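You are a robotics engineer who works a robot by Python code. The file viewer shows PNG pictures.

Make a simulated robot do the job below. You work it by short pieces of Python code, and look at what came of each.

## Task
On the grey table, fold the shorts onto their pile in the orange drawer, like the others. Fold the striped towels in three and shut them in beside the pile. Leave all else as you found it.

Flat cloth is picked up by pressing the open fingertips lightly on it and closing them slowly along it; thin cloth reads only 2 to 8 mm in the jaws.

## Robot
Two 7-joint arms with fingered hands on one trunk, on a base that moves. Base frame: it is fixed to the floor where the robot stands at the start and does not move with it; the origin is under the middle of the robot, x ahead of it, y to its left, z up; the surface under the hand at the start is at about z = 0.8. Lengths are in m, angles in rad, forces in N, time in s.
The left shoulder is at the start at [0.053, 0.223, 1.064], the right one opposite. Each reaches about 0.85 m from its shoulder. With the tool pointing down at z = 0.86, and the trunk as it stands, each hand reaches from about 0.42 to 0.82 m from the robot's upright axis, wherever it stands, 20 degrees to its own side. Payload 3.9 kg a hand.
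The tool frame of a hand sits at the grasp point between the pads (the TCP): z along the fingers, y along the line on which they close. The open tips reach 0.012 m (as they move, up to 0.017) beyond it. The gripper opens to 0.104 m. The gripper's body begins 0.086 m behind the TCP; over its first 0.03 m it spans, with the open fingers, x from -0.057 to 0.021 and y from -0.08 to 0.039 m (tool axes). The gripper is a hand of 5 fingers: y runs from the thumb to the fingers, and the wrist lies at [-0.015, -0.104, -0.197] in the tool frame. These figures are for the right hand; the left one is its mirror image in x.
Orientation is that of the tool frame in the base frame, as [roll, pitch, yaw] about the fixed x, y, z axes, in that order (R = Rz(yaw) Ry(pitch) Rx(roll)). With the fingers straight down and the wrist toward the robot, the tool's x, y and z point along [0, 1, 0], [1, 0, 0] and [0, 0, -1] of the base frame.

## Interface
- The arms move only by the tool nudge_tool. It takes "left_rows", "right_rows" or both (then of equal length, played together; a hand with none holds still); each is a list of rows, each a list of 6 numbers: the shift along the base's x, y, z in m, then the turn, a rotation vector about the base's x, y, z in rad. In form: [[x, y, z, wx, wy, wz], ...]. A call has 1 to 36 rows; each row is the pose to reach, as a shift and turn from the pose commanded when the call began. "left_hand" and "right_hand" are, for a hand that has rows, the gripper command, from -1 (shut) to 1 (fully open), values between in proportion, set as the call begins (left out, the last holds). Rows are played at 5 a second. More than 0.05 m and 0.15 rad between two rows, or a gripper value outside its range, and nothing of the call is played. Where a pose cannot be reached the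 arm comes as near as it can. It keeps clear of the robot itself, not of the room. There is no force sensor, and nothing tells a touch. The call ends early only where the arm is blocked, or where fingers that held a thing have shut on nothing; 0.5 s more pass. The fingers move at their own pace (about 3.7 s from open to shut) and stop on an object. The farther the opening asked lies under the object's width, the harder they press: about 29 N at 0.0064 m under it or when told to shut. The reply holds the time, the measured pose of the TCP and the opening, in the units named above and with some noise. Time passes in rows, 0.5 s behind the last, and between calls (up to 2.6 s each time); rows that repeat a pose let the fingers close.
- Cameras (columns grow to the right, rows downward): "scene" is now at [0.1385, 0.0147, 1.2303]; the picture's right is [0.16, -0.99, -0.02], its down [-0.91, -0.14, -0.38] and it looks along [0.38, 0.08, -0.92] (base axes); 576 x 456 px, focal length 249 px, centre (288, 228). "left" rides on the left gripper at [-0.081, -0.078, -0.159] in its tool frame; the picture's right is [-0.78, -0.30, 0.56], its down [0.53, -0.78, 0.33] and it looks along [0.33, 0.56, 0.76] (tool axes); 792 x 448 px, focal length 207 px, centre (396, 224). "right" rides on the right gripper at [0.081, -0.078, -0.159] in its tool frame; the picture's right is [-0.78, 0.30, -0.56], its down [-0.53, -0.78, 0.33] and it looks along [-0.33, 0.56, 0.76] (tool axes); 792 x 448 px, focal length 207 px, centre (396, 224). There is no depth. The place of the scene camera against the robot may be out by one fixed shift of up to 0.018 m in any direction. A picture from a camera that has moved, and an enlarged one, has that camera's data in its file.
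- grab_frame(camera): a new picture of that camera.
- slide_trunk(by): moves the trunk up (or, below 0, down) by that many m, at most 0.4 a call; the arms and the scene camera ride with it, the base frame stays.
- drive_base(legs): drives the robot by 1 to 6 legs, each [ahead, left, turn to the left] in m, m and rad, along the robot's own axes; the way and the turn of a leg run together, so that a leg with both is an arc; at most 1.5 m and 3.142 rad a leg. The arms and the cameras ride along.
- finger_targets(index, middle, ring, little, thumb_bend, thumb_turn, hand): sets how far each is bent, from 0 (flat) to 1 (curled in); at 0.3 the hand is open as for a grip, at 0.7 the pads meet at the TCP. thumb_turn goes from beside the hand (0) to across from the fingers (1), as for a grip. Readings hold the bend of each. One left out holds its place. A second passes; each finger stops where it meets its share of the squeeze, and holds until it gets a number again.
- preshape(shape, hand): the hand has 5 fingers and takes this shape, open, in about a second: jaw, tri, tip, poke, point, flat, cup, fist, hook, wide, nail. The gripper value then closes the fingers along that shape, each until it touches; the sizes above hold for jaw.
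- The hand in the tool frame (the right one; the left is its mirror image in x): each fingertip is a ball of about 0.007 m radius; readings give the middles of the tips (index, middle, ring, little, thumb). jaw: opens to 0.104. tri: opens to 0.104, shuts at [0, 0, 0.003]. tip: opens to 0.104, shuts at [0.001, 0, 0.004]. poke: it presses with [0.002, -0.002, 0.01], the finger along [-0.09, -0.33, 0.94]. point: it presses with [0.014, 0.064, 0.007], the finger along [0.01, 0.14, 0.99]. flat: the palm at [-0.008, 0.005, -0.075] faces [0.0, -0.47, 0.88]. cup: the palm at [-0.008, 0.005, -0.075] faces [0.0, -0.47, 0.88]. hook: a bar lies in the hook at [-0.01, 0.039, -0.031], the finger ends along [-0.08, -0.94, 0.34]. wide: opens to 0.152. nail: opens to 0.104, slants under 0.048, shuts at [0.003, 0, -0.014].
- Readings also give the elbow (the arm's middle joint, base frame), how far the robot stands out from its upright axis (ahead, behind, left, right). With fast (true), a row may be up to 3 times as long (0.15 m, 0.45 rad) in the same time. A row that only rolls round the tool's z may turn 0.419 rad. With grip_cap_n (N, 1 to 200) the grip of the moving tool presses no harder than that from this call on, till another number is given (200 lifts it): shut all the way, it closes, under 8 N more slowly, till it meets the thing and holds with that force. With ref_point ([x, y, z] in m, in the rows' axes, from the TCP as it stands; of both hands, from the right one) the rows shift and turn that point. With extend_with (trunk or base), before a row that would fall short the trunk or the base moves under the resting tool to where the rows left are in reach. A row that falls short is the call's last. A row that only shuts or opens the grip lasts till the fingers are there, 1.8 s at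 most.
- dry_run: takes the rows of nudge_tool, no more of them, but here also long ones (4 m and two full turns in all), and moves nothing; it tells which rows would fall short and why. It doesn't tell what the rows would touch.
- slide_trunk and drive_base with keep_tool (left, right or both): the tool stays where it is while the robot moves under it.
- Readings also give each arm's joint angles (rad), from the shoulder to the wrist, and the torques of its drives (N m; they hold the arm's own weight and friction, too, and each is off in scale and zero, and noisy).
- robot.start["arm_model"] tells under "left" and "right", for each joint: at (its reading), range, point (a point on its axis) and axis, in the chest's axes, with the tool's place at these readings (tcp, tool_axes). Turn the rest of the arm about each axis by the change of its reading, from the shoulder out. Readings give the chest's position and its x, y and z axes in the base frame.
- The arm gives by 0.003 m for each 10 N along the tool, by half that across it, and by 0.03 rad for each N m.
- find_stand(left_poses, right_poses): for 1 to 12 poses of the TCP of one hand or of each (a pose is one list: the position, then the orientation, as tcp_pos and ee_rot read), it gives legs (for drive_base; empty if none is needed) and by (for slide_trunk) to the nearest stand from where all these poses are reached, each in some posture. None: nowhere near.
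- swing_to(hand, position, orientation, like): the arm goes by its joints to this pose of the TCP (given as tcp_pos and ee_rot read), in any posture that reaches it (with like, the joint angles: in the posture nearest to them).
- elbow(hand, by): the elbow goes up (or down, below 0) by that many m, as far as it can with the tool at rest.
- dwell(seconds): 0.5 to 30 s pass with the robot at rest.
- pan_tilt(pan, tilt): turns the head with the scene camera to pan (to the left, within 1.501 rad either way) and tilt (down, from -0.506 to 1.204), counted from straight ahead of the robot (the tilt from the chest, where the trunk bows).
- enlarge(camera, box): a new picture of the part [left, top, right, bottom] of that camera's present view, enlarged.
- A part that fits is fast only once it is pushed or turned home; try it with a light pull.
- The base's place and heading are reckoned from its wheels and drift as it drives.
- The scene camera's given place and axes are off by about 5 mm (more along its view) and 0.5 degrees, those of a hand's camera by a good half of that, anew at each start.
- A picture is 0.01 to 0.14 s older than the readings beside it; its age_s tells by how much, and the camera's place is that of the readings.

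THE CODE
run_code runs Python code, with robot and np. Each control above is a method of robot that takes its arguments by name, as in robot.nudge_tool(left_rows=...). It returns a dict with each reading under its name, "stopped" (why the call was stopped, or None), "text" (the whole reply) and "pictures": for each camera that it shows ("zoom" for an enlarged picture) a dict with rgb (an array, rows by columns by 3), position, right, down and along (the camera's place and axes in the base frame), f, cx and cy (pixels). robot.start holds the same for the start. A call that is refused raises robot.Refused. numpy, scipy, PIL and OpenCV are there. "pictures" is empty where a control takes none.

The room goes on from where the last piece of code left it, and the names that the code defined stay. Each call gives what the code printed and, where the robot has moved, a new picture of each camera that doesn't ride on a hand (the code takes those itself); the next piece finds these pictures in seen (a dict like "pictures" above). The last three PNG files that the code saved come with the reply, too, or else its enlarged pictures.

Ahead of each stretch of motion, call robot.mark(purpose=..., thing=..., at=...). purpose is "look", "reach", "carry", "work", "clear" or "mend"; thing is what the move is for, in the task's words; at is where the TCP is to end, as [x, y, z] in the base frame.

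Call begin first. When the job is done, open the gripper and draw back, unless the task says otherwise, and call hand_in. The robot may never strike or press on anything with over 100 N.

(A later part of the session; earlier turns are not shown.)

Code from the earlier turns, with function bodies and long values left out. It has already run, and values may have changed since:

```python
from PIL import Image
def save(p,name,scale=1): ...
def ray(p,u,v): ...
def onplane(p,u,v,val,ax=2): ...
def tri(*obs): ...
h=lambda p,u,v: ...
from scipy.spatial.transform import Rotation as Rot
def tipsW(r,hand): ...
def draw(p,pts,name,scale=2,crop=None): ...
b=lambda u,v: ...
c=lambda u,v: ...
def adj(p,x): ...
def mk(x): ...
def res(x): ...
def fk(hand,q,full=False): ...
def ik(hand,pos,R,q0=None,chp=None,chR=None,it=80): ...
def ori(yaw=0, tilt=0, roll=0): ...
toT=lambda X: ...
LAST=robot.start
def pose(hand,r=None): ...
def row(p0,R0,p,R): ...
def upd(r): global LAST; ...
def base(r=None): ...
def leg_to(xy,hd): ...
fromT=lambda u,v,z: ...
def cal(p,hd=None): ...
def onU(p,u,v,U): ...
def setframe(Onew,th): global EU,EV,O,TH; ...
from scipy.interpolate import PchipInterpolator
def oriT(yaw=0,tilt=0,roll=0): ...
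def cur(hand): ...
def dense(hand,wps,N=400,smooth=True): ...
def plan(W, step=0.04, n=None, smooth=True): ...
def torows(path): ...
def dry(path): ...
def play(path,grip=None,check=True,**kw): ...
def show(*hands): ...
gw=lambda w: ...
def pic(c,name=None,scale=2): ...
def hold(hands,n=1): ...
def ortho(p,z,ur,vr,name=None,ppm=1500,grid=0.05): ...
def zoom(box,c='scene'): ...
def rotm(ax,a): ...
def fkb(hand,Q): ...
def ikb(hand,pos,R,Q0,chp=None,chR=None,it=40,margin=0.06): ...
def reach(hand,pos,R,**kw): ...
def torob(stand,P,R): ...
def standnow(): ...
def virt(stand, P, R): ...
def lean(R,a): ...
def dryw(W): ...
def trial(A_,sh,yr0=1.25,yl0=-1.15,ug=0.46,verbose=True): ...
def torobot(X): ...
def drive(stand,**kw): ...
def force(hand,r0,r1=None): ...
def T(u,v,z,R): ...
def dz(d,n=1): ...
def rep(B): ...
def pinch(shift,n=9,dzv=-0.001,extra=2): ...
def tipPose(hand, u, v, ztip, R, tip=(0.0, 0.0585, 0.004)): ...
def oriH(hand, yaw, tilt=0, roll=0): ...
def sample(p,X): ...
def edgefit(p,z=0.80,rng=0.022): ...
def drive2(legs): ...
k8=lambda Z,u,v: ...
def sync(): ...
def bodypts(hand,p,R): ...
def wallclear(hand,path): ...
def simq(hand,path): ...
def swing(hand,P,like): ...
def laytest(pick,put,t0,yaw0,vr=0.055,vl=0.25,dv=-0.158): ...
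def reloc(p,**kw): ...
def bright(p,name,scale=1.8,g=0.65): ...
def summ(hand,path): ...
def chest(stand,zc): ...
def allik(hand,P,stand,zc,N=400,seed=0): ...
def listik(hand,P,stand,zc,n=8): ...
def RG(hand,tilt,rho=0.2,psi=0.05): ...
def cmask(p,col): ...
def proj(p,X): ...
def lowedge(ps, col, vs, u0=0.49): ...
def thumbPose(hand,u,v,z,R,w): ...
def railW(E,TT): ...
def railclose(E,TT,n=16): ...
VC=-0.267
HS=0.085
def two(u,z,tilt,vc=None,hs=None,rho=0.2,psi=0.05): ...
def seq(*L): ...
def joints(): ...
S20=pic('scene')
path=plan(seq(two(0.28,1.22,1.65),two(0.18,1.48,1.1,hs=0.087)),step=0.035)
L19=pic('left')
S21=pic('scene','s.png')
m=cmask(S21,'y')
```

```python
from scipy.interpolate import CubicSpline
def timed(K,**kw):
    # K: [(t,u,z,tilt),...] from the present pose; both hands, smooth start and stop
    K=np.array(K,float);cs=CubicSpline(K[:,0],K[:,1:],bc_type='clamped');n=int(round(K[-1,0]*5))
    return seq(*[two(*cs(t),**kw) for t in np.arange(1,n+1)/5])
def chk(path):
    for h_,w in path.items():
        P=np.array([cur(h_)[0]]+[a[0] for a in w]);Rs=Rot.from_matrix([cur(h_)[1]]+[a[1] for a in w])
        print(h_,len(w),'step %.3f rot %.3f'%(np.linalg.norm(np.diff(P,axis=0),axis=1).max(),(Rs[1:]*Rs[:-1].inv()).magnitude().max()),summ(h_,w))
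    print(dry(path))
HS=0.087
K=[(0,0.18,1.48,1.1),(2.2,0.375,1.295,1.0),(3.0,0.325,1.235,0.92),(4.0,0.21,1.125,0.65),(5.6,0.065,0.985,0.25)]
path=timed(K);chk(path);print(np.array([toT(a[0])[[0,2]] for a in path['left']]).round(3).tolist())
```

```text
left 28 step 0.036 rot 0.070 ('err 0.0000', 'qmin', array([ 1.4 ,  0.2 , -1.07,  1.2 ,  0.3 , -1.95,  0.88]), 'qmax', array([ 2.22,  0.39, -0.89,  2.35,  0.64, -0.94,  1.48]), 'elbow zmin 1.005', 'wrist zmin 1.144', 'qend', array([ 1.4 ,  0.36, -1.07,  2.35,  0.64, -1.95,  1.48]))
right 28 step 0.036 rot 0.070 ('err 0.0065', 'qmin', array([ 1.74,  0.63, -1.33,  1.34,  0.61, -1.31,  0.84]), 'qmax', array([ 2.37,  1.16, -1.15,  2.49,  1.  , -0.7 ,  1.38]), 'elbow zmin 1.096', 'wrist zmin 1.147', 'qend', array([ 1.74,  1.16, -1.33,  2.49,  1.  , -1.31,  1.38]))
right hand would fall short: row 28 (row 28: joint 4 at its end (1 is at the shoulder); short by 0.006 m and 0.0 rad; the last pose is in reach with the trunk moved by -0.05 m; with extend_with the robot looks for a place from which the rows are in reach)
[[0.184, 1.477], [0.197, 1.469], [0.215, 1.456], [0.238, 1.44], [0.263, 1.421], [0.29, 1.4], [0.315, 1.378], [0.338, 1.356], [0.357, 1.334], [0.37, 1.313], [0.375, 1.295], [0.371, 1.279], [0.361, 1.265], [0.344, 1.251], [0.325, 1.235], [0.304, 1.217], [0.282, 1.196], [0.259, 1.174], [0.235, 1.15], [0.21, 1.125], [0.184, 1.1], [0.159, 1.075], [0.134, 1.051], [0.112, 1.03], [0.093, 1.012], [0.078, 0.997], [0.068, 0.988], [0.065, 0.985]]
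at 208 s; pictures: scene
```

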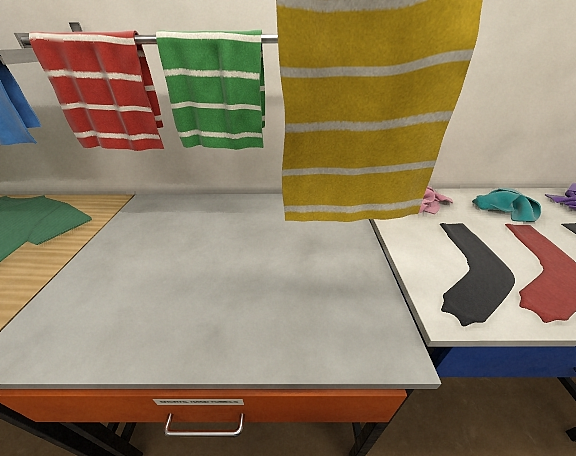

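```python
K=[(0,0.18,1.48,1.1),(2.2,0.375,1.295,1.0),(3.0,0.325,1.235,0.9),(4.0,0.215,1.125,0.55),(5.6,0.08,0.99,0.1)]
path=timed(K);chk(path)
for te in (-0.2,-0.4):
    K2=[(0,0.08,0.99,0.1),(1.0,0.055,0.92,0.0),(1.8,0.10,0.868,te/2),(2.8,0.17,0.828,te)]
    p2=timed(K2);chk({h_:path[h_]+p2[h_] for h_ in path})
```

```text
left 28 step 0.035 rot 0.083 ('err 0.0000', 'qmin', array([ 1.43,  0.2 , -1.04,  1.2 ,  0.31, -1.91,  0.88]), 'qmax', array([ 2.22,  0.37, -0.89,  2.21,  0.83, -0.94,  1.45]), 'elbow zmin 1.017', 'wrist zmin 1.169', 'qend', array([ 1.43,  0.36, -1.  ,  2.21,  0.83, -1.91,  1.45]))
right 28 step 0.035 rot 0.083 ('err 0.0000', 'qmin', array([ 1.8 ,  0.63, -1.35,  1.34,  0.63, -1.34,  0.84]), 'qmax', array([ 2.37,  1.11, -1.15,  2.36,  1.19, -0.7 ,  1.3 ]), 'elbow zmin 1.107', 'wrist zmin 1.169', 'qend', array([ 1.8 ,  1.11, -1.35,  2.36,  1.19, -1.34,  1.3 ]))
every row is in reach
left 42 step 0.035 rot 0.083 ('err 0.0000', 'qmin', array([ 1.22,  0.2 , -1.12,  1.2 ,  0.31, -1.91,  0.88]), 'qmax', array([ 2.22,  0.42, -0.89,  2.27,  0.83, -0.94,  1.5 ]), 'elbow zmin 0.953', 'wrist zmin 1.035', 'qend', array([ 1.22,  0.37, -1.12,  1.7 ,  0.83, -1.51,  1.17]))
right 42 step 0.035 rot 0.083 ('err 0.0000', 'qmin', array([ 1.54,  0.63, -1.53,  1.34,  0.63, -1.34,  0.84]), 'qmax', array([ 2.37,  1.14, -1.15,  2.43,  1.19, -0.7 ,  1.36]), 'elbow zmin 1.052', 'wrist zmin 1.035', 'qend', array([ 1.54,  0.88, -1.53,  1.83,  1.19, -1.11,  1.06]))
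every row is in reach
left 42 step 0.035 rot 0.083 ('err 0.0000', 'qmin', array([ 1.23,  0.2 , -1.09,  1.2 ,  0.31, -1.91,  0.88]), 'qmax', array([ 2.22,  0.41, -0.89,  2.28,  1.  , -0.94,  1.5 ]), 'elbow zmin 0.956', 'wrist zmin 1.043', 'qend', array([ 1.25,  0.31, -1.07,  1.52,  1.  , -1.59,  1.08]))
right 42 step 0.035 rot 0.083 ('err 0.0000', 'qmin', array([ 1.57,  0.63, -1.52,  1.34,  0.63, -1.34,  0.84]), 'qmax', array([ 2.37,  1.14, -1.15,  2.43,  1.42, -0.7 ,  1.36]), 'elbow zmin 1.055', 'wrist zmin 1.043', 'qend', array([ 1.57,  0.8 , -1.52,  1.65,  1.42, -1.23,  0.92]))
every row is in reach
at 208 s; pictures: scene
```

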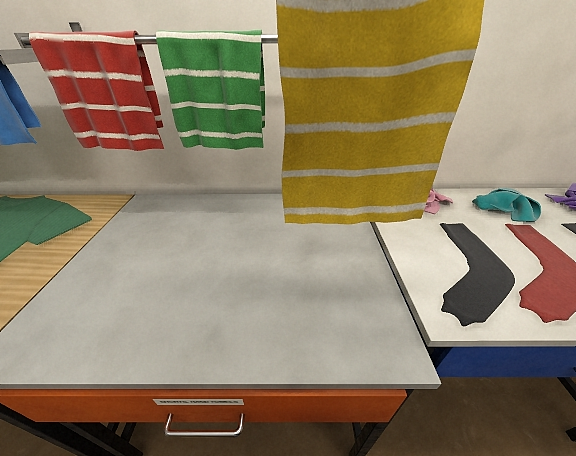

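```python
print([toT(onU(S21,x,y,0.195)).round(3).tolist() for x,y in ((285,222),(424,218))])
robot.mark(purpose='carry',thing='striped towel (yellow)',at=list(map(float,fromT(0.08,VC,0.99))))
r=play(path);show();joints()
S22=pic('scene','s.png');L22=pic('left');R22=pic('right');bright(L22,'l.png',1.5,0.8);bright(R22,'r.png',1.5,0.8)
```

```text
[[0.195, -0.167, 1.022], [0.195, -0.429, 1.03]]
left T [ 0.079  -0.1801  0.9901] err [-0.001   0.0001  0.0001] rot [ 0.003 -0.     0.001] w 0.0 tq [13.03, -0.39, 6.13, -0.32, -1.04, 0.26, 0.01]
right T [ 0.0794 -0.3539  0.9907] err [-0.0006  0.0002  0.0007] rot [ 0.004 -0.    -0.002] w 0.0 tq [9.45, -0.01, 5.55, -1.98, -0.8, 0.44, 0.01]
left [1.616, 0.431, -1.176, 2.211, 0.946, -1.775, 1.581] elbow [0.002 0.161 1.069]
right [1.813, 1.115, -1.349, 2.367, 1.197, -1.339, 1.304] elbow [-0.145 -0.691  1.109]
at 215 s; pictures: scene, s.png, l.png, r.png
```

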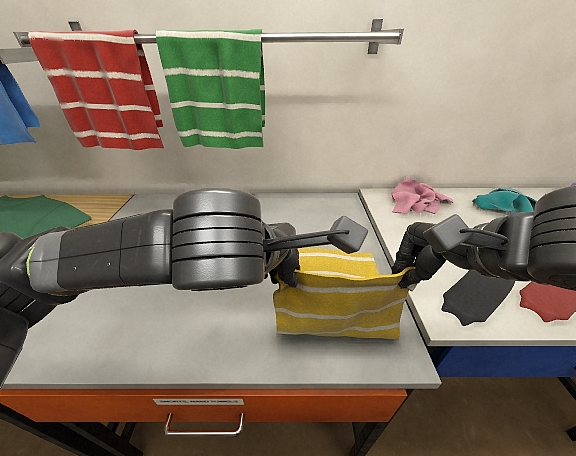

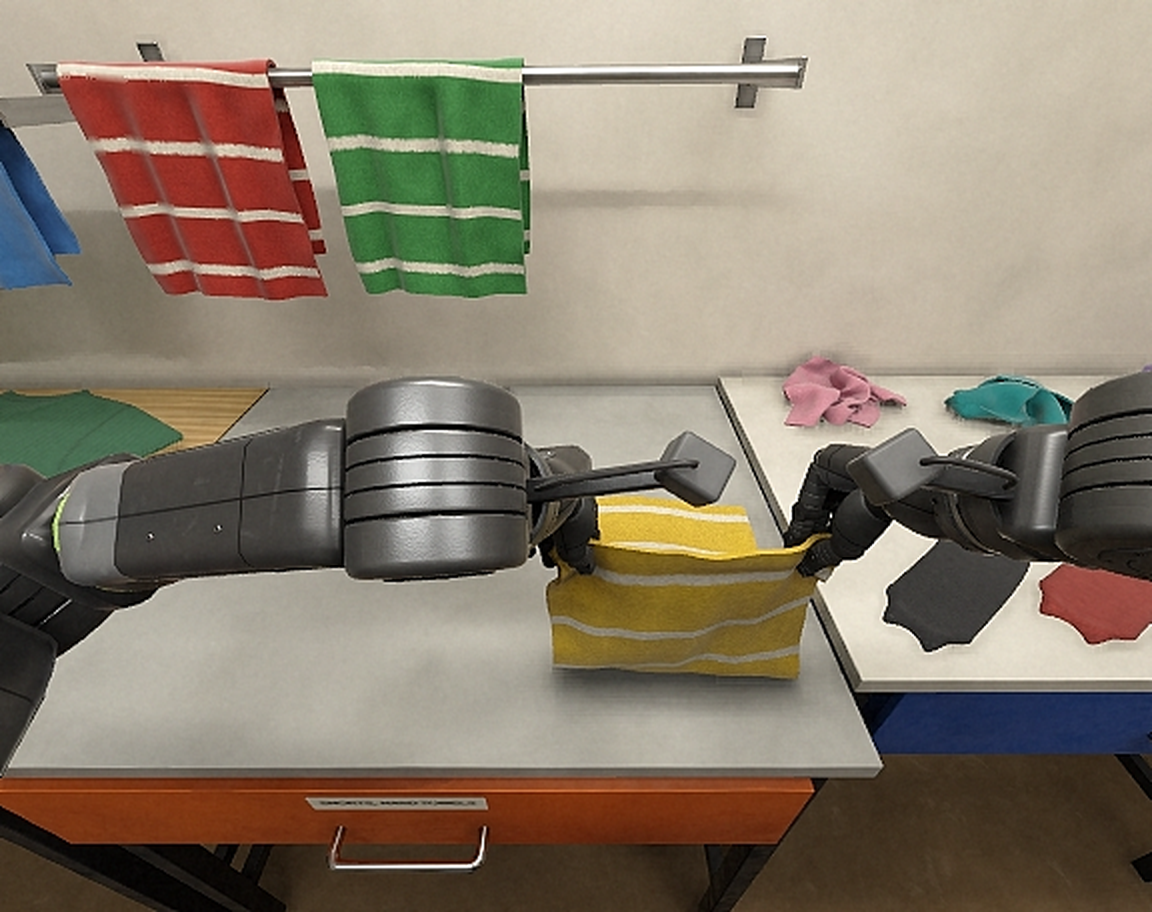

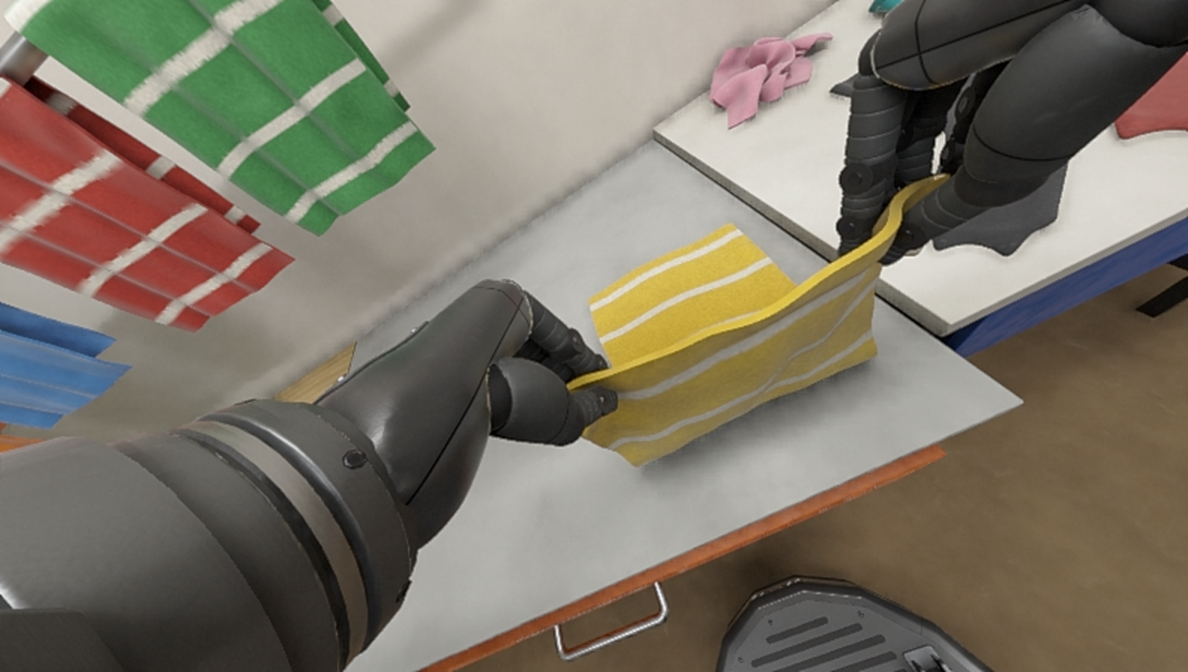

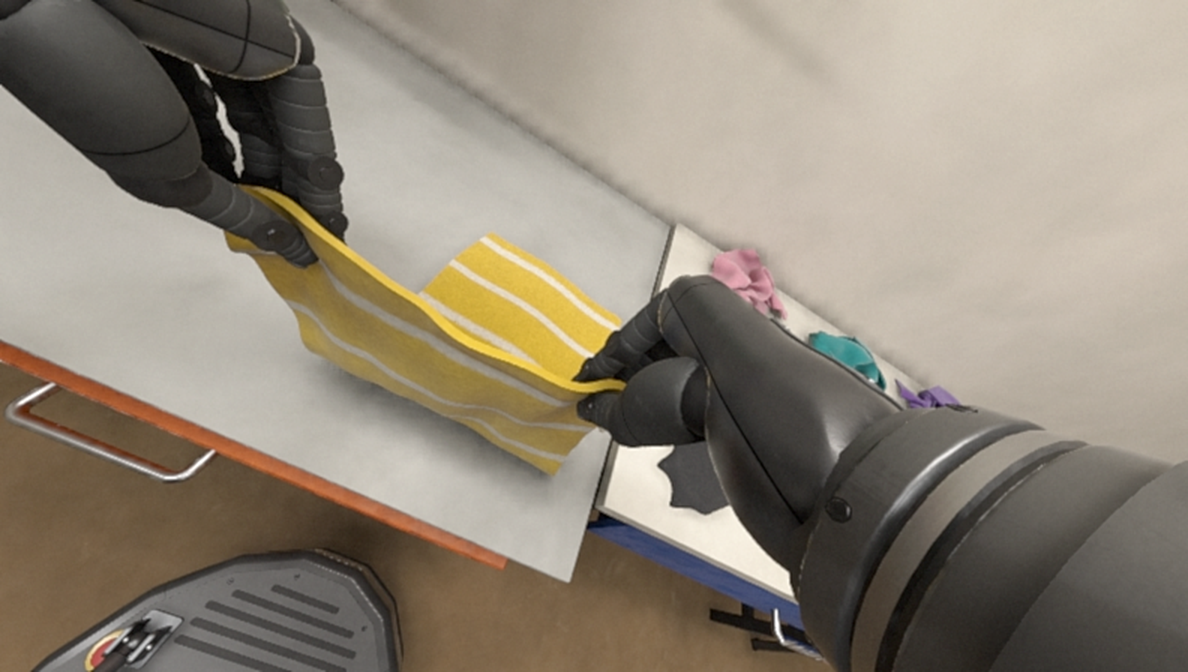

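```python
a=ortho(L22,0.804,(0.1,0.45),(-0.46,-0.08),'o1.png',ppm=1500);a=ortho(R22,0.804,(0.1,0.45),(-0.46,-0.08),'o2.png',ppm=1500);a=ortho(S22,0.804,(0.1,0.45),(-0.46,-0.08),'o3.png',ppm=1500)
Image.fromarray(np.hstack([np.array(Image.open(f'o{i}.png')) for i in (1,2,3)])).save('o.png')
import os
for i in (1,2,3):os.remove(f'o{i}.png')
k15=lambda p,u,v:(p,u/1.5,v/1.5)
for nm,o in {'BR':[h(S22,743,506),k15(L22,731,223)],'BL':[k15(L22,589,299),k15(R22,492,234)]}.items():
    X,e=tri(*o);print(nm,toT(X).round(4),e,[toT(onplane(*a,0.804)).round(3) for a in o])
```

```text
BR [ 0.338  -0.4119  0.8053] [0.0015, 0.0015] [array([ 0.341, -0.414,  0.804]), array([ 0.338, -0.411,  0.804])]
BL [ 0.3568 -0.1687  0.8028] [0.0008, 0.0008] [array([ 0.354, -0.169,  0.804]), array([ 0.357, -0.169,  0.804])]
at 215 s; pictures: o.png
```

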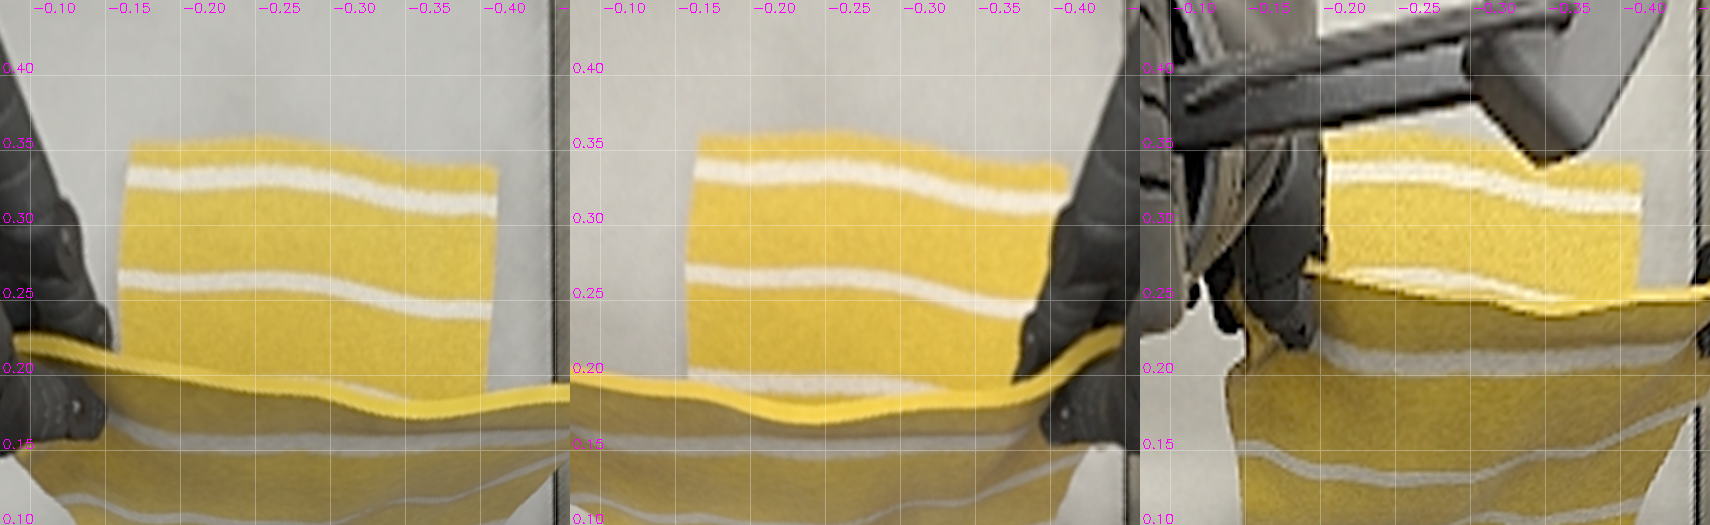

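```python
def timedH(KH,rho=0.2,psi=0.05):
    # KH: {hand:[(t,u,v,z,tilt),...]}; the first key is filled from the present pose
    out={}
    for h_,K in KH.items():
        K=np.array(K,float);cs=CubicSpline(K[:,0],K[:,1:],bc_type='clamped');n=int(round(K[-1,0]*5))
        out[h_]=[T(*cs(t)[:3],RG(h_,cs(t)[3],rho,psi)) for t in np.arange(1,n+1)/5]
    return out
def foldA(tg,tilt0=0.1,te=-0.35,um=0.055):
    KH={}
    for h_,(u,v) in tg.items():
        p0=toT(cur(h_)[0]);m=np.mean([a[0] for a in tg.values()]);d=u-m
        KH[h_]=[(0,*p0,tilt0),(1.0,m-0.085+0.3*d,p0[1]+0.3*(v-p0[1]),0.922,-0.02),(1.8,u-0.05-0.3*d,p0[1]+0.7*(v-p0[1]),0.866,te/2),(3.0,u,v,0.824,te)]
    return timedH(KH)
tg={'left':(0.149,-0.280+0.088),'right':(0.131,-0.280-0.088)}
path=foldA(tg);chk(path)
robot.mark(purpose='work',thing='striped towel (yellow)',at=list(map(float,fromT(0.14,-0.28,0.824))))
B0=LAST;r=play(path);show()
S23=pic('scene');L23=pic('left');R23=pic('right');bright(L23,'l.png',1.5,0.8);bright(R23,'r.png',1.5,0.8)
z=zoom([250,230,450,400]);save(z,'z.png',1.6)
```

```text
left 15 step 0.019 rot 0.042 ('err 0.0000', 'qmin', array([ 1.37,  0.37, -1.29,  1.64,  0.9 , -1.76,  1.25]), 'qmax', array([ 1.6 ,  0.46, -1.18,  2.25,  1.07, -1.46,  1.63]), 'elbow zmin 0.991', 'wrist zmin 1.038', 'qend', array([ 1.37,  0.37, -1.29,  1.64,  1.07, -1.46,  1.25]))
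right 15 step 0.020 rot 0.042 ('err 0.0000', 'qmin', array([ 1.56,  0.93, -1.54,  1.86,  1.12, -1.34,  1.01]), 'qmax', array([ 1.8 ,  1.15, -1.36,  2.42,  1.34, -1.19,  1.34]), 'elbow zmin 1.055', 'wrist zmin 1.038', 'qend', array([ 1.56,  0.93, -1.54,  1.86,  1.34, -1.19,  1.01]))
every row is in reach
left T [ 0.1483 -0.1919  0.8245] err [-0.0007  0.0002  0.0005] rot [ 0.005 -0.001 -0.003] w 0.0 tq [15.17, 0.22, 6.65, 2.14, -0.6, 0.21, 0.08]
right T [ 0.1308 -0.3678  0.8242] err [-0.0002  0.0003  0.0002] rot [ 0.001 -0.001 -0.   ] w 0.0 tq [13.04, 2.27, 7.06, -0.39, -0.39, 0.28, -0.01]
at 219 s; pictures: scene, l.png, r.png, z.png
```

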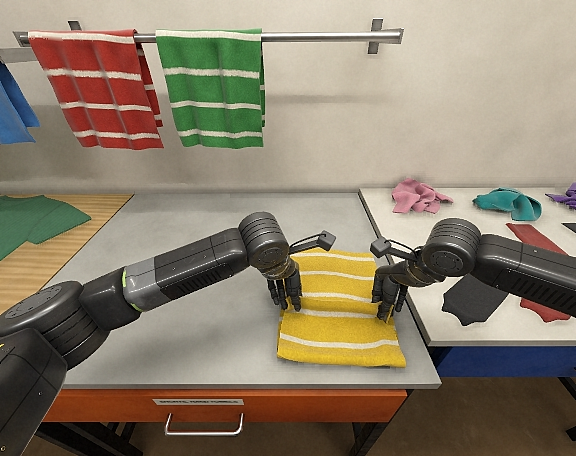

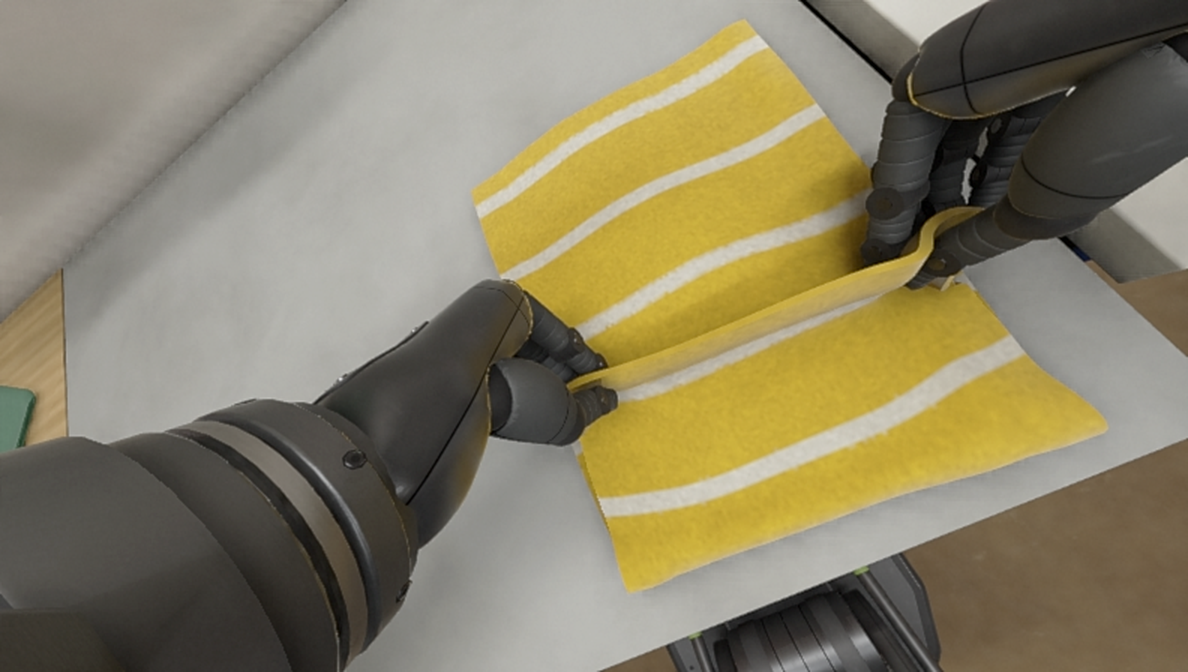

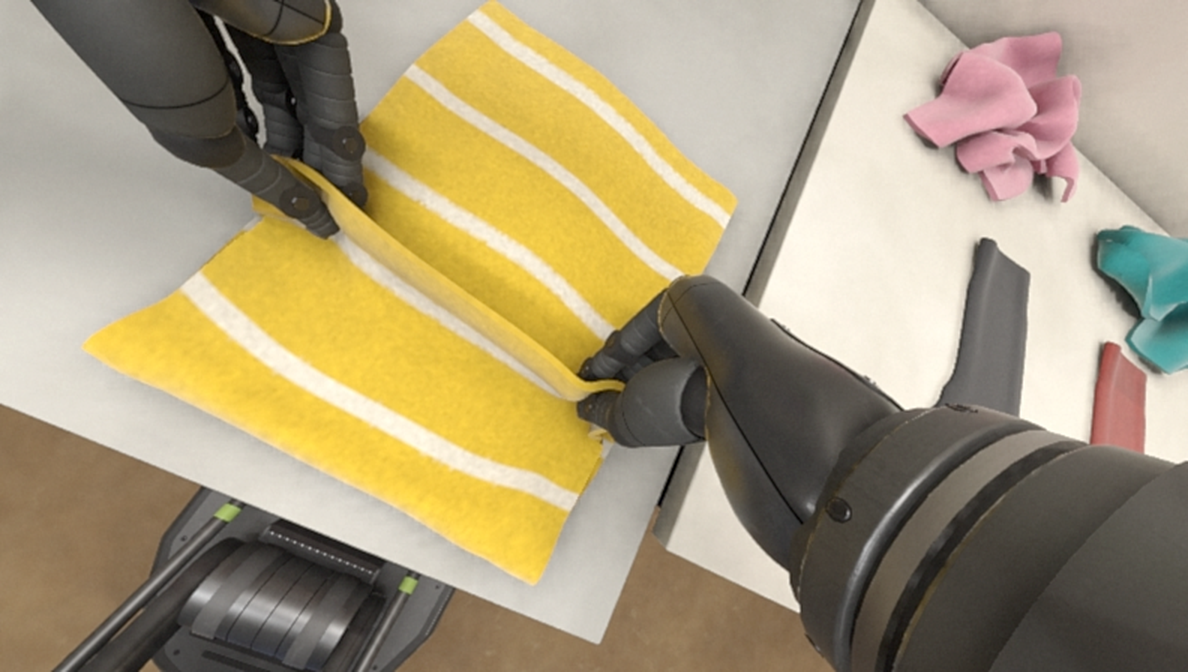

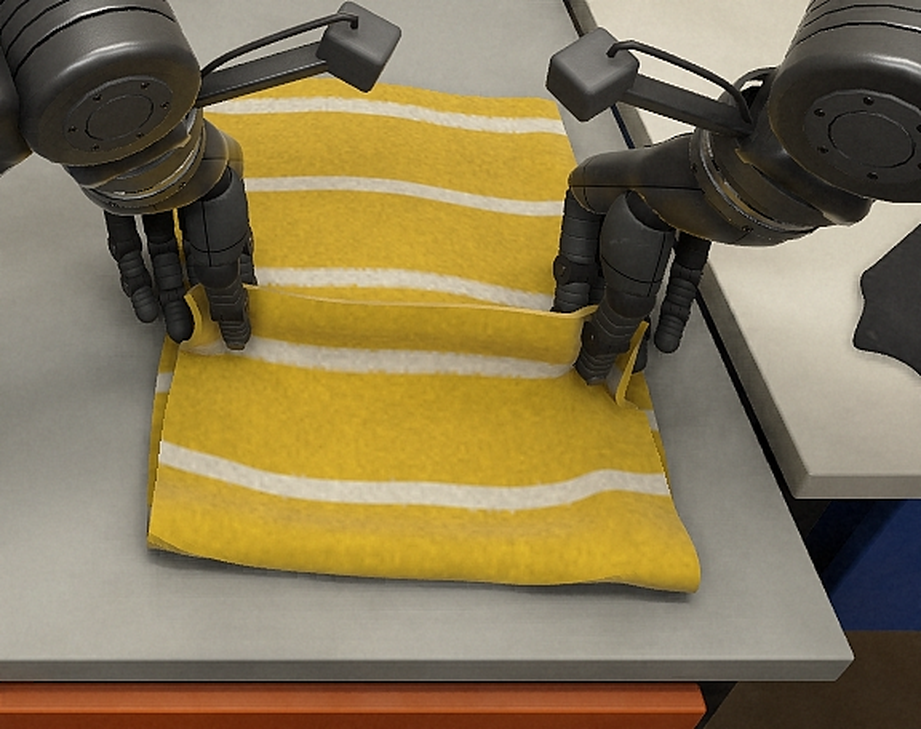

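```python
def RB(hand,tilt=0.0): return lean(oriH(hand,0.12,0,0.13),tilt)
def relA(nxt):
    path={}
    for h_ in ('left','right'):
        p0=toT(cur(h_)[0]);u,v=nxt[h_]
        K=np.array([(0,*p0,-0.35),(0.8,p0[0]+0.006,p0[1],0.827,-0.33),(1.8,p0[0]+0.03,p0[1],0.842,-0.25),(2.6,(p0[0]+0.03+u)/2,(p0[1]+v)/2,0.865,-0.1),(3.6,u,v,0.85,0.0)])
        cs=PchipInterpolator(K[:,0],K[:,1:]);w=[]
        for t in np.arange(1,19)/5:
            x=cs(t);a=np.clip((t-1.6)/2,0,1);w.append(T(*x[:3],RG(h_,x[3],0.2-0.07*a,0.05+0.07*a)))
        path[h_]=w
    return path
nxt={'left':(0.358-0.027,-0.168-0.036),'right':(0.339-0.027,-0.412+0.036)}
path=relA(nxt);chk(path)
robot.mark(purpose='reach',thing='striped towel (yellow), far edge',at=list(map(float,fromT(0.32,-0.29,0.812))))
r=play(path,{'left':gw(0.06),'right':gw(0.06)});show();joints()
S24=pic('scene');L24=pic('left');R24=pic('right');bright(L24,'l.png',1.5,0.8)
z=zoom([250,230,450,400]);save(z,'z.png',1.6)
def ortho3(ps,z,ur,vr,name='o.png',ppm=1400):
    ims=[]
    for p_ in ps: ortho(p_,z,ur,vr,'/tmp/_o.png',ppm=ppm);ims.append(np.array(Image.open('/tmp/_o.png')))
    os.remove('/tmp/_o.png');Image.fromarray(np.hstack(ims)).save(name)
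ortho3([L24,R24,z],0.806,(-0.02,0.42),(-0.46,-0.1))
```

```text
left 18 step 0.024 rot 0.044 ('err 0.0000', 'qmin', array([ 1.36,  0.13, -1.3 ,  1.02,  0.9 , -1.47,  0.84]), 'qmax', array([ 1.48,  0.37, -1.27,  1.64,  1.06, -1.11,  1.25]), 'elbow zmin 0.988', 'wrist zmin 1.038', 'qend', array([ 1.48,  0.13, -1.3 ,  1.02,  0.9 , -1.11,  0.84]))
right 18 step 0.023 rot 0.044 ('err 0.0000', 'qmin', array([ 1.54,  0.68, -1.52,  1.34,  1.2 , -1.2 ,  0.67]), 'qmax', array([ 1.6 ,  0.93, -1.49,  1.86,  1.33, -0.94,  1.01]), 'elbow zmin 1.052', 'wrist zmin 1.038', 'qend', array([ 1.57,  0.68, -1.49,  1.34,  1.2 , -0.94,  0.67]))
every row is in reach
left T [ 0.3304 -0.2045  0.8501] err [-0.0007 -0.0004  0.0001] rot [ 0.002 -0.002  0.   ] w 0.0597 tq [18.25, -0.28, 5.73, 2.87, -0.67, 0.67, 0.08]
right T [ 0.3116 -0.3763  0.8499] err [-0.0004 -0.0003 -0.0001] rot [ 0.004 -0.002  0.001] w 0.0597 tq [17.25, 1.3, 7.02, 0.36, -0.43, 0.76, 0.07]
left [1.477, 0.129, -1.29, 1.033, 0.878, -1.122, 0.85] elbow [0.016 0.064 1.022]
right [1.56, 0.689, -1.484, 1.351, 1.199, -0.941, 0.67] elbow [-0.043 -0.597  1.053]
at 223 s; pictures: scene, l.png, z.png, o.png
```

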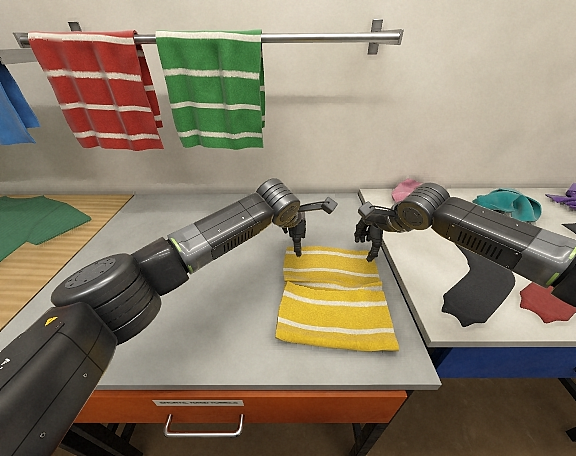

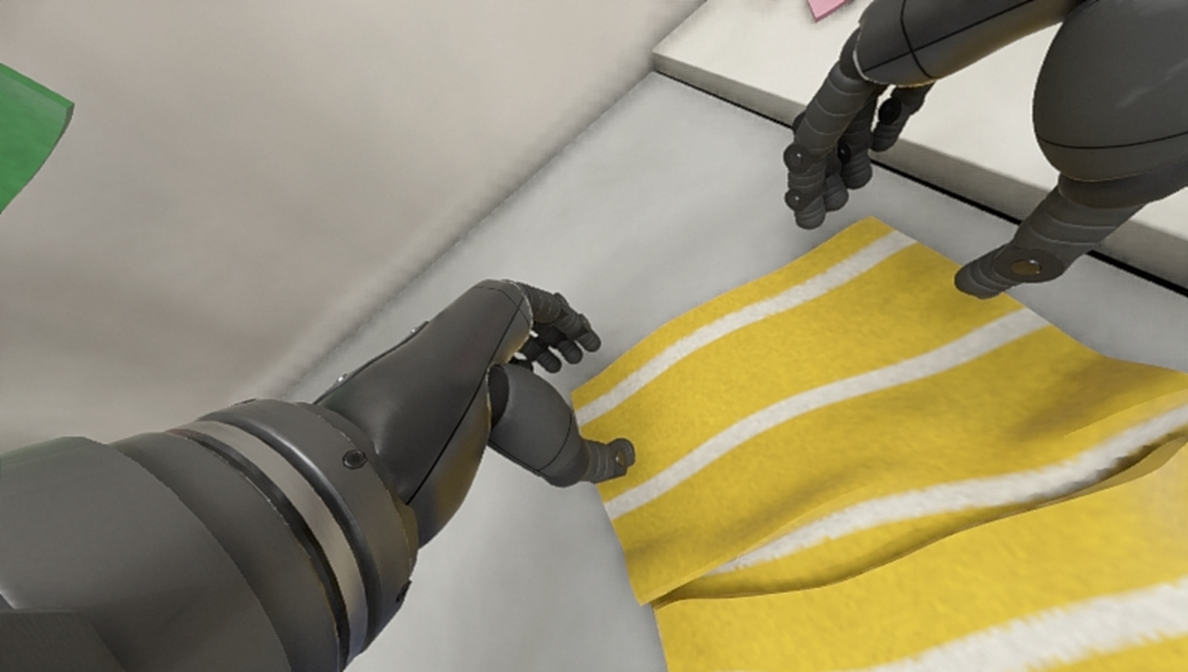

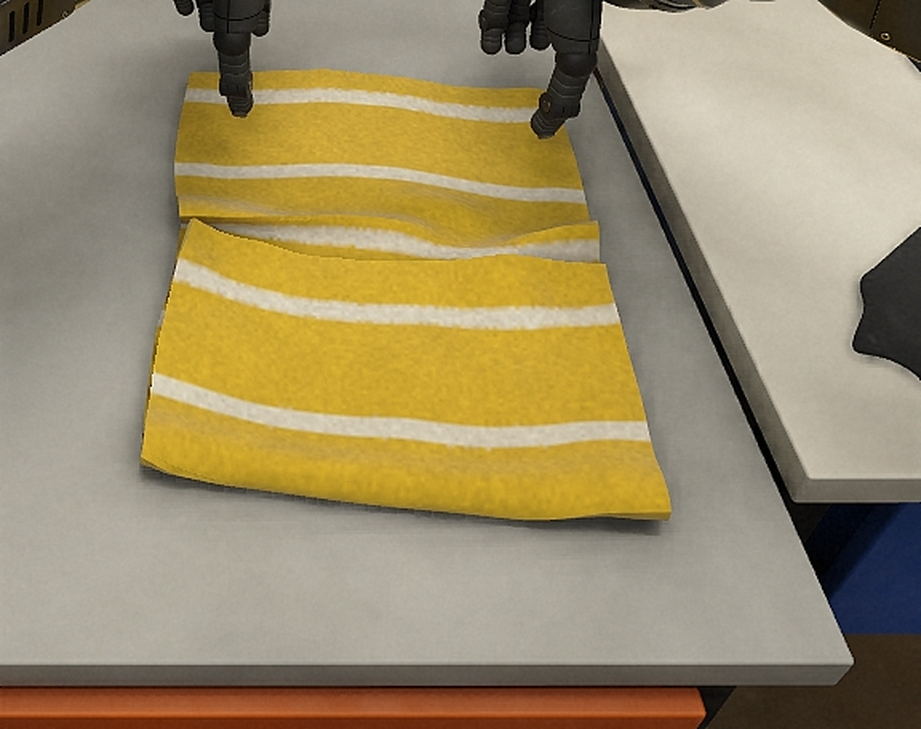

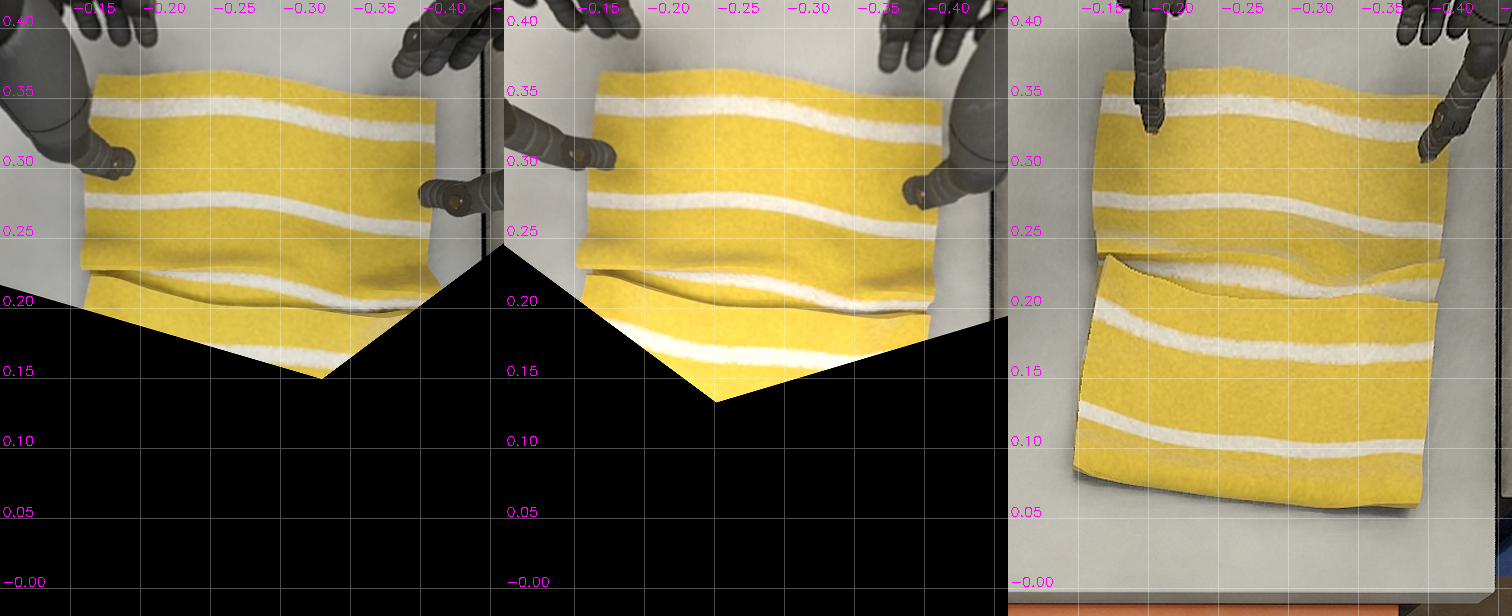

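```python
def grabB(Eb,w=0.045,z=0.8118):
    off=w/2+0.007-0.011
    W={h_:[T(e[0]-off,e[1],0.83,RB(h_)),T(e[0]-off,e[1],0.818,RB(h_))] for h_,e in Eb.items()}
    path=plan(W,step=0.012)
    for h_,e in Eb.items(): path[h_]+=[T(e[0]-off,e[1],z,RB(h_))]*2
    B0=LAST;play(path,{h_:gw(w) for h_ in Eb});rep(B0);return B0
Eb={'left':(0.367,-0.168-0.034),'right':(0.351,-0.411+0.034)}
B0=grabB(Eb)
L25=pic('left');R25=pic('right');bright(L25,'l.png',1.5,0.8);bright(R25,'r.png',1.5,0.8)
```

```text
left z cmd 0.8118 err [-0.0003 -0.0003  0.0021] F [1.1 0.3 3. ] tips z [0.8035 0.8018 0.8034 0.8132 0.8037] w 0.0445
right z cmd 0.8118 err [-0.0002  0.0004  0.0014] F [1.5 0.2 2.1] tips z [0.8036 0.8018 0.803  0.8128 0.8027] w 0.046
at 225 s; pictures: scene, l.png, r.png
```

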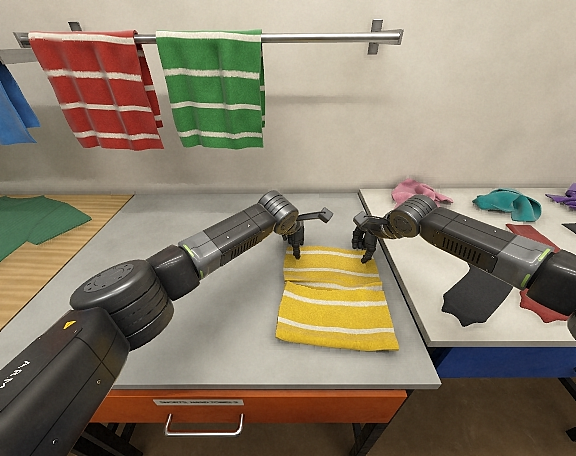

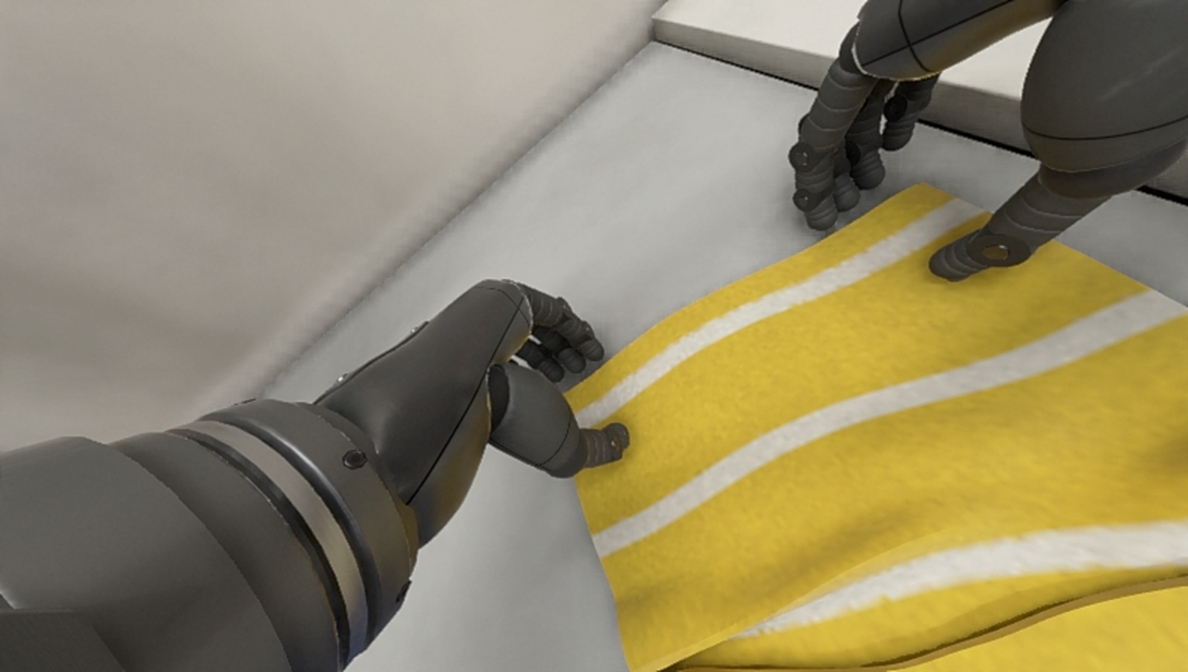

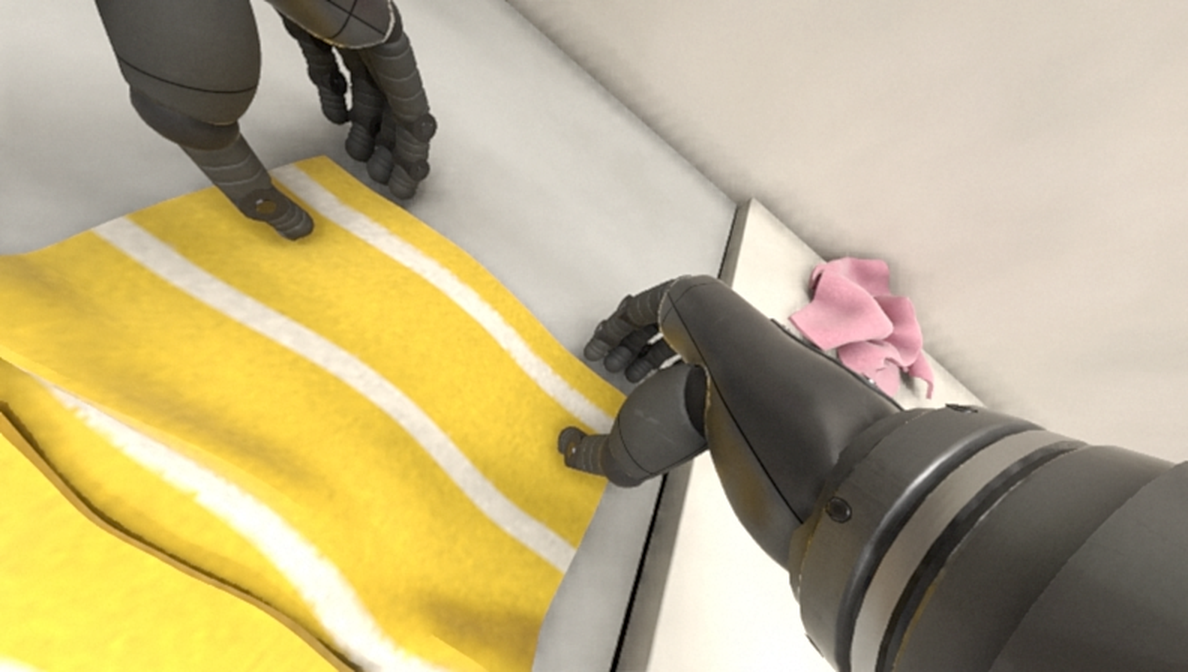

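```python
r=pinch({'left':(-0.018,0.002),'right':(-0.018,-0.002)},n=8,extra=2);rep(B0)
for h_ in ('left','right'):print(h_,LAST[h_+'_bend'],LAST[h_+'_fingertips'])
L25=pic('left');R25=pic('right');bright(L25,'l.png',1.5,0.8);bright(R25,'r.png',1.5,0.8)
```

```text
left z cmd 0.8108 err [-0.     -0.0006  0.0042] F [ 1.1 -0.   6.2] tips z [0.8049 0.802  0.8045 0.8142 0.8043] w 0.0
right z cmd 0.8108 err [0.0005 0.0011 0.0032] F [0.9 0.1 4.7] tips z [0.8045 0.8013 0.8016 0.813  0.8035] w 0.0
left [0.69, 0.71, 0.72, 0.72, 0.7, 1.0] [[-0.0075, 0.002, 0.0041], [0.0123, 0.0006, 0.0045], [0.0286, -0.0002, -0.0002], [0.0413, 0.0016, -0.0116], [-0.0009, -0.0132, 0.0038]]
right [0.7, 0.71, 0.72, 0.72, 0.69, 1.0] [[0.0094, 0.0031, 0.0038], [-0.012, 0.0031, 0.0041], [-0.0284, 0.0003, 0.0016], [-0.0419, 0.0016, -0.0118], [0.0017, -0.0097, 0.0037]]
at 227 s; pictures: scene, l.png, r.png
```

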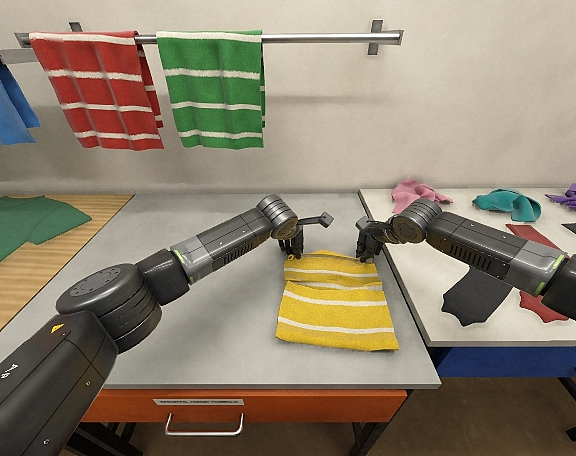

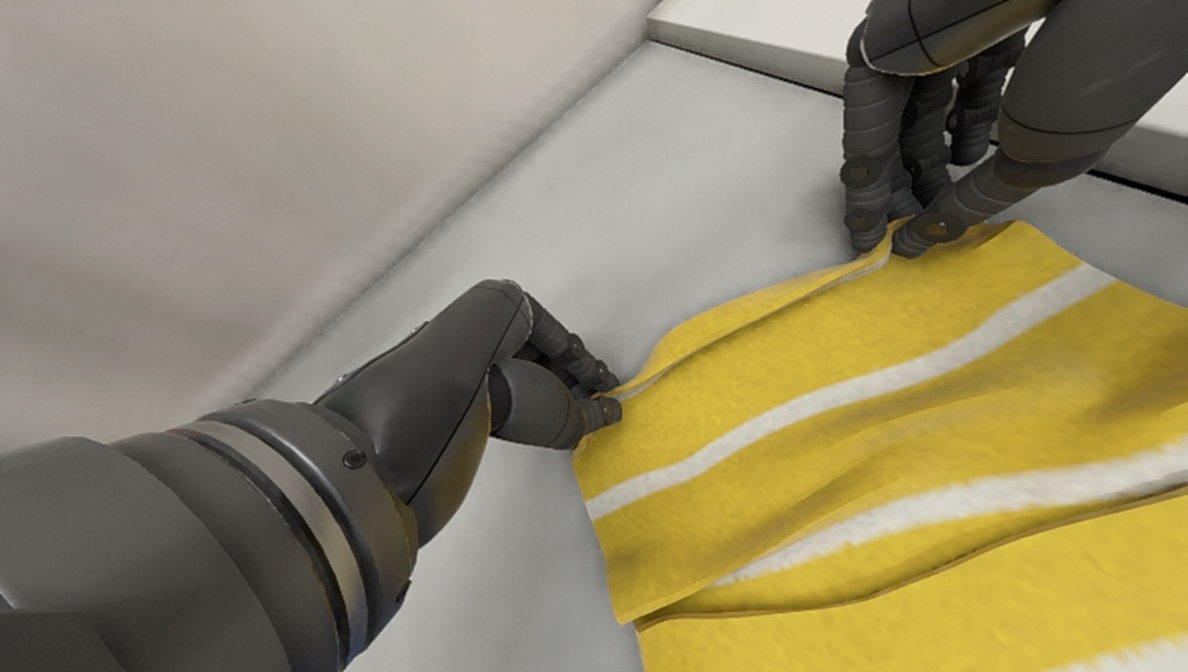

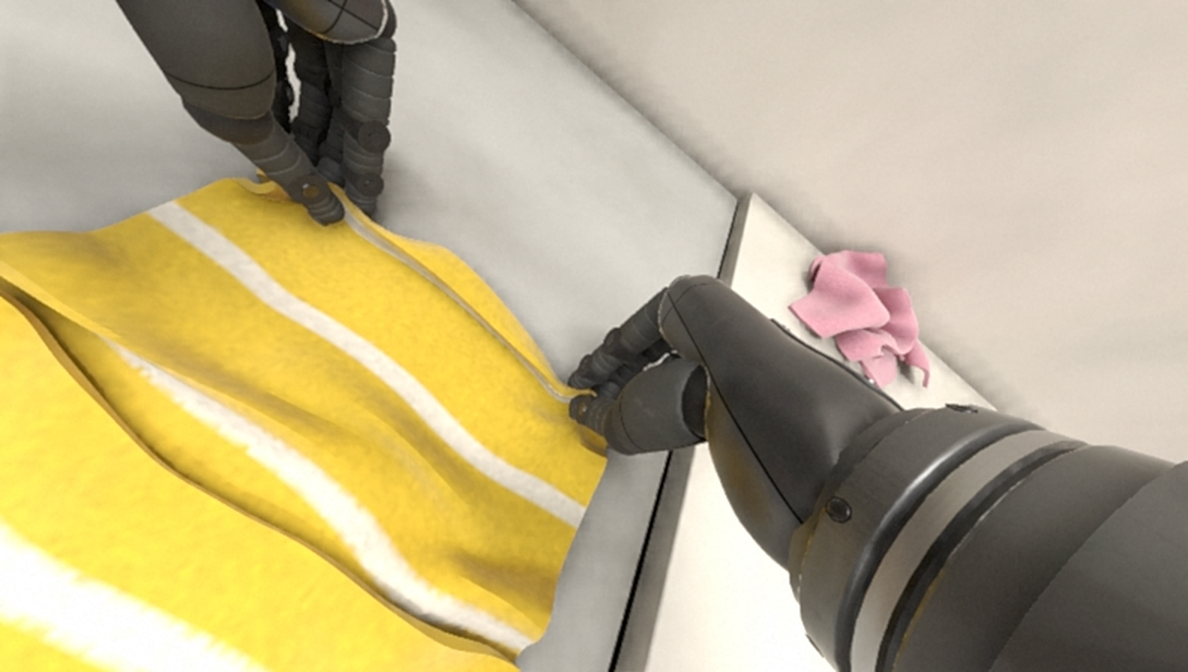

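```python
def foldB(fl,tg,te=0.7,R=0.118,ze=0.836):
    KH={}
    for h_,(u,v) in tg.items():
        p0=toT(cur(h_)[0]);f=fl[h_];dv=v-p0[1]
        KH[h_]=[(0,*p0,0),(0.5,p0[0]-0.003,p0[1],0.83,0.03),(1.2,f+0.07,p0[1]+0.25*dv,0.81+0.8*R,0.15),(1.9,f,p0[1]+0.5*dv,0.81+R,0.35),(2.6,(f+u)/2-0.015,p0[1]+0.8*dv,0.81+0.7*R,0.55),(3.6,u,v,ze,te)]
    return timedH(KH,rho=0.13,psi=0.12)
path=foldB({'left':0.222,'right':0.208},{'left':(0.116,-0.182),'right':(0.10,-0.361)});chk(path)
robot.mark(purpose='work',thing='striped towel (yellow)',at=list(map(float,fromT(0.108,-0.27,0.836))))
r=play(path);show();joints()
L26=pic('left');R26=pic('right');bright(L26,'l.png',1.5,0.8);bright(R26,'r.png',1.5,0.8)
z=zoom([250,230,450,400]);save(z,'z.png',1.6)
```

```text
left 18 step 0.026 rot 0.061 ('err 0.0000', 'qmin', array([ 1.2 ,  0.14, -1.72,  1.  , -0.35, -1.58,  0.85]), 'qmax', array([ 1.51,  0.47, -1.31,  2.21,  0.86, -1.04,  1.63]), 'elbow zmin 0.941', 'wrist zmin 0.920', 'qend', array([ 1.2 ,  0.47, -1.72,  2.2 , -0.35, -1.58,  1.63]))
right 18 step 0.025 rot 0.061 ('err 0.0000', 'qmin', array([ 1.06,  0.67, -1.62,  1.3 , -0.49, -1.14,  0.67]), 'qmax', array([ 1.63,  1.15, -1.47,  2.43,  1.17, -0.86,  1.71]), 'elbow zmin 0.992', 'wrist zmin 0.920', 'qend', array([ 1.06,  1.14, -1.62,  2.41, -0.49, -1.14,  1.71]))
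every row is in reach
left T [ 0.1149 -0.1823  0.8365] err [-0.0011 -0.0002  0.0005] rot [ 0.006 -0.    -0.001] w 0.0 tq [11.58, -0.03, 5.75, 3.23, -1.29, -0.29, -0.01]
right T [ 0.0998 -0.3608  0.8361] err [-0.0001  0.0003  0.0001] rot [0.003 0.003 0.002] w 0.0 tq [8.09, 5.49, 5.02, 3.56, -1.01, -0.37, -0.07]
left [1.213, 0.461, -1.731, 2.201, -0.337, -1.599, 1.63] elbow [-0.038  0.169  0.943]
right [1.051, 1.15, -1.609, 2.417, -0.487, -1.124, 1.71] elbow [-0.185 -0.696  0.994]
at 231 s; pictures: scene, l.png, r.png, z.png
```

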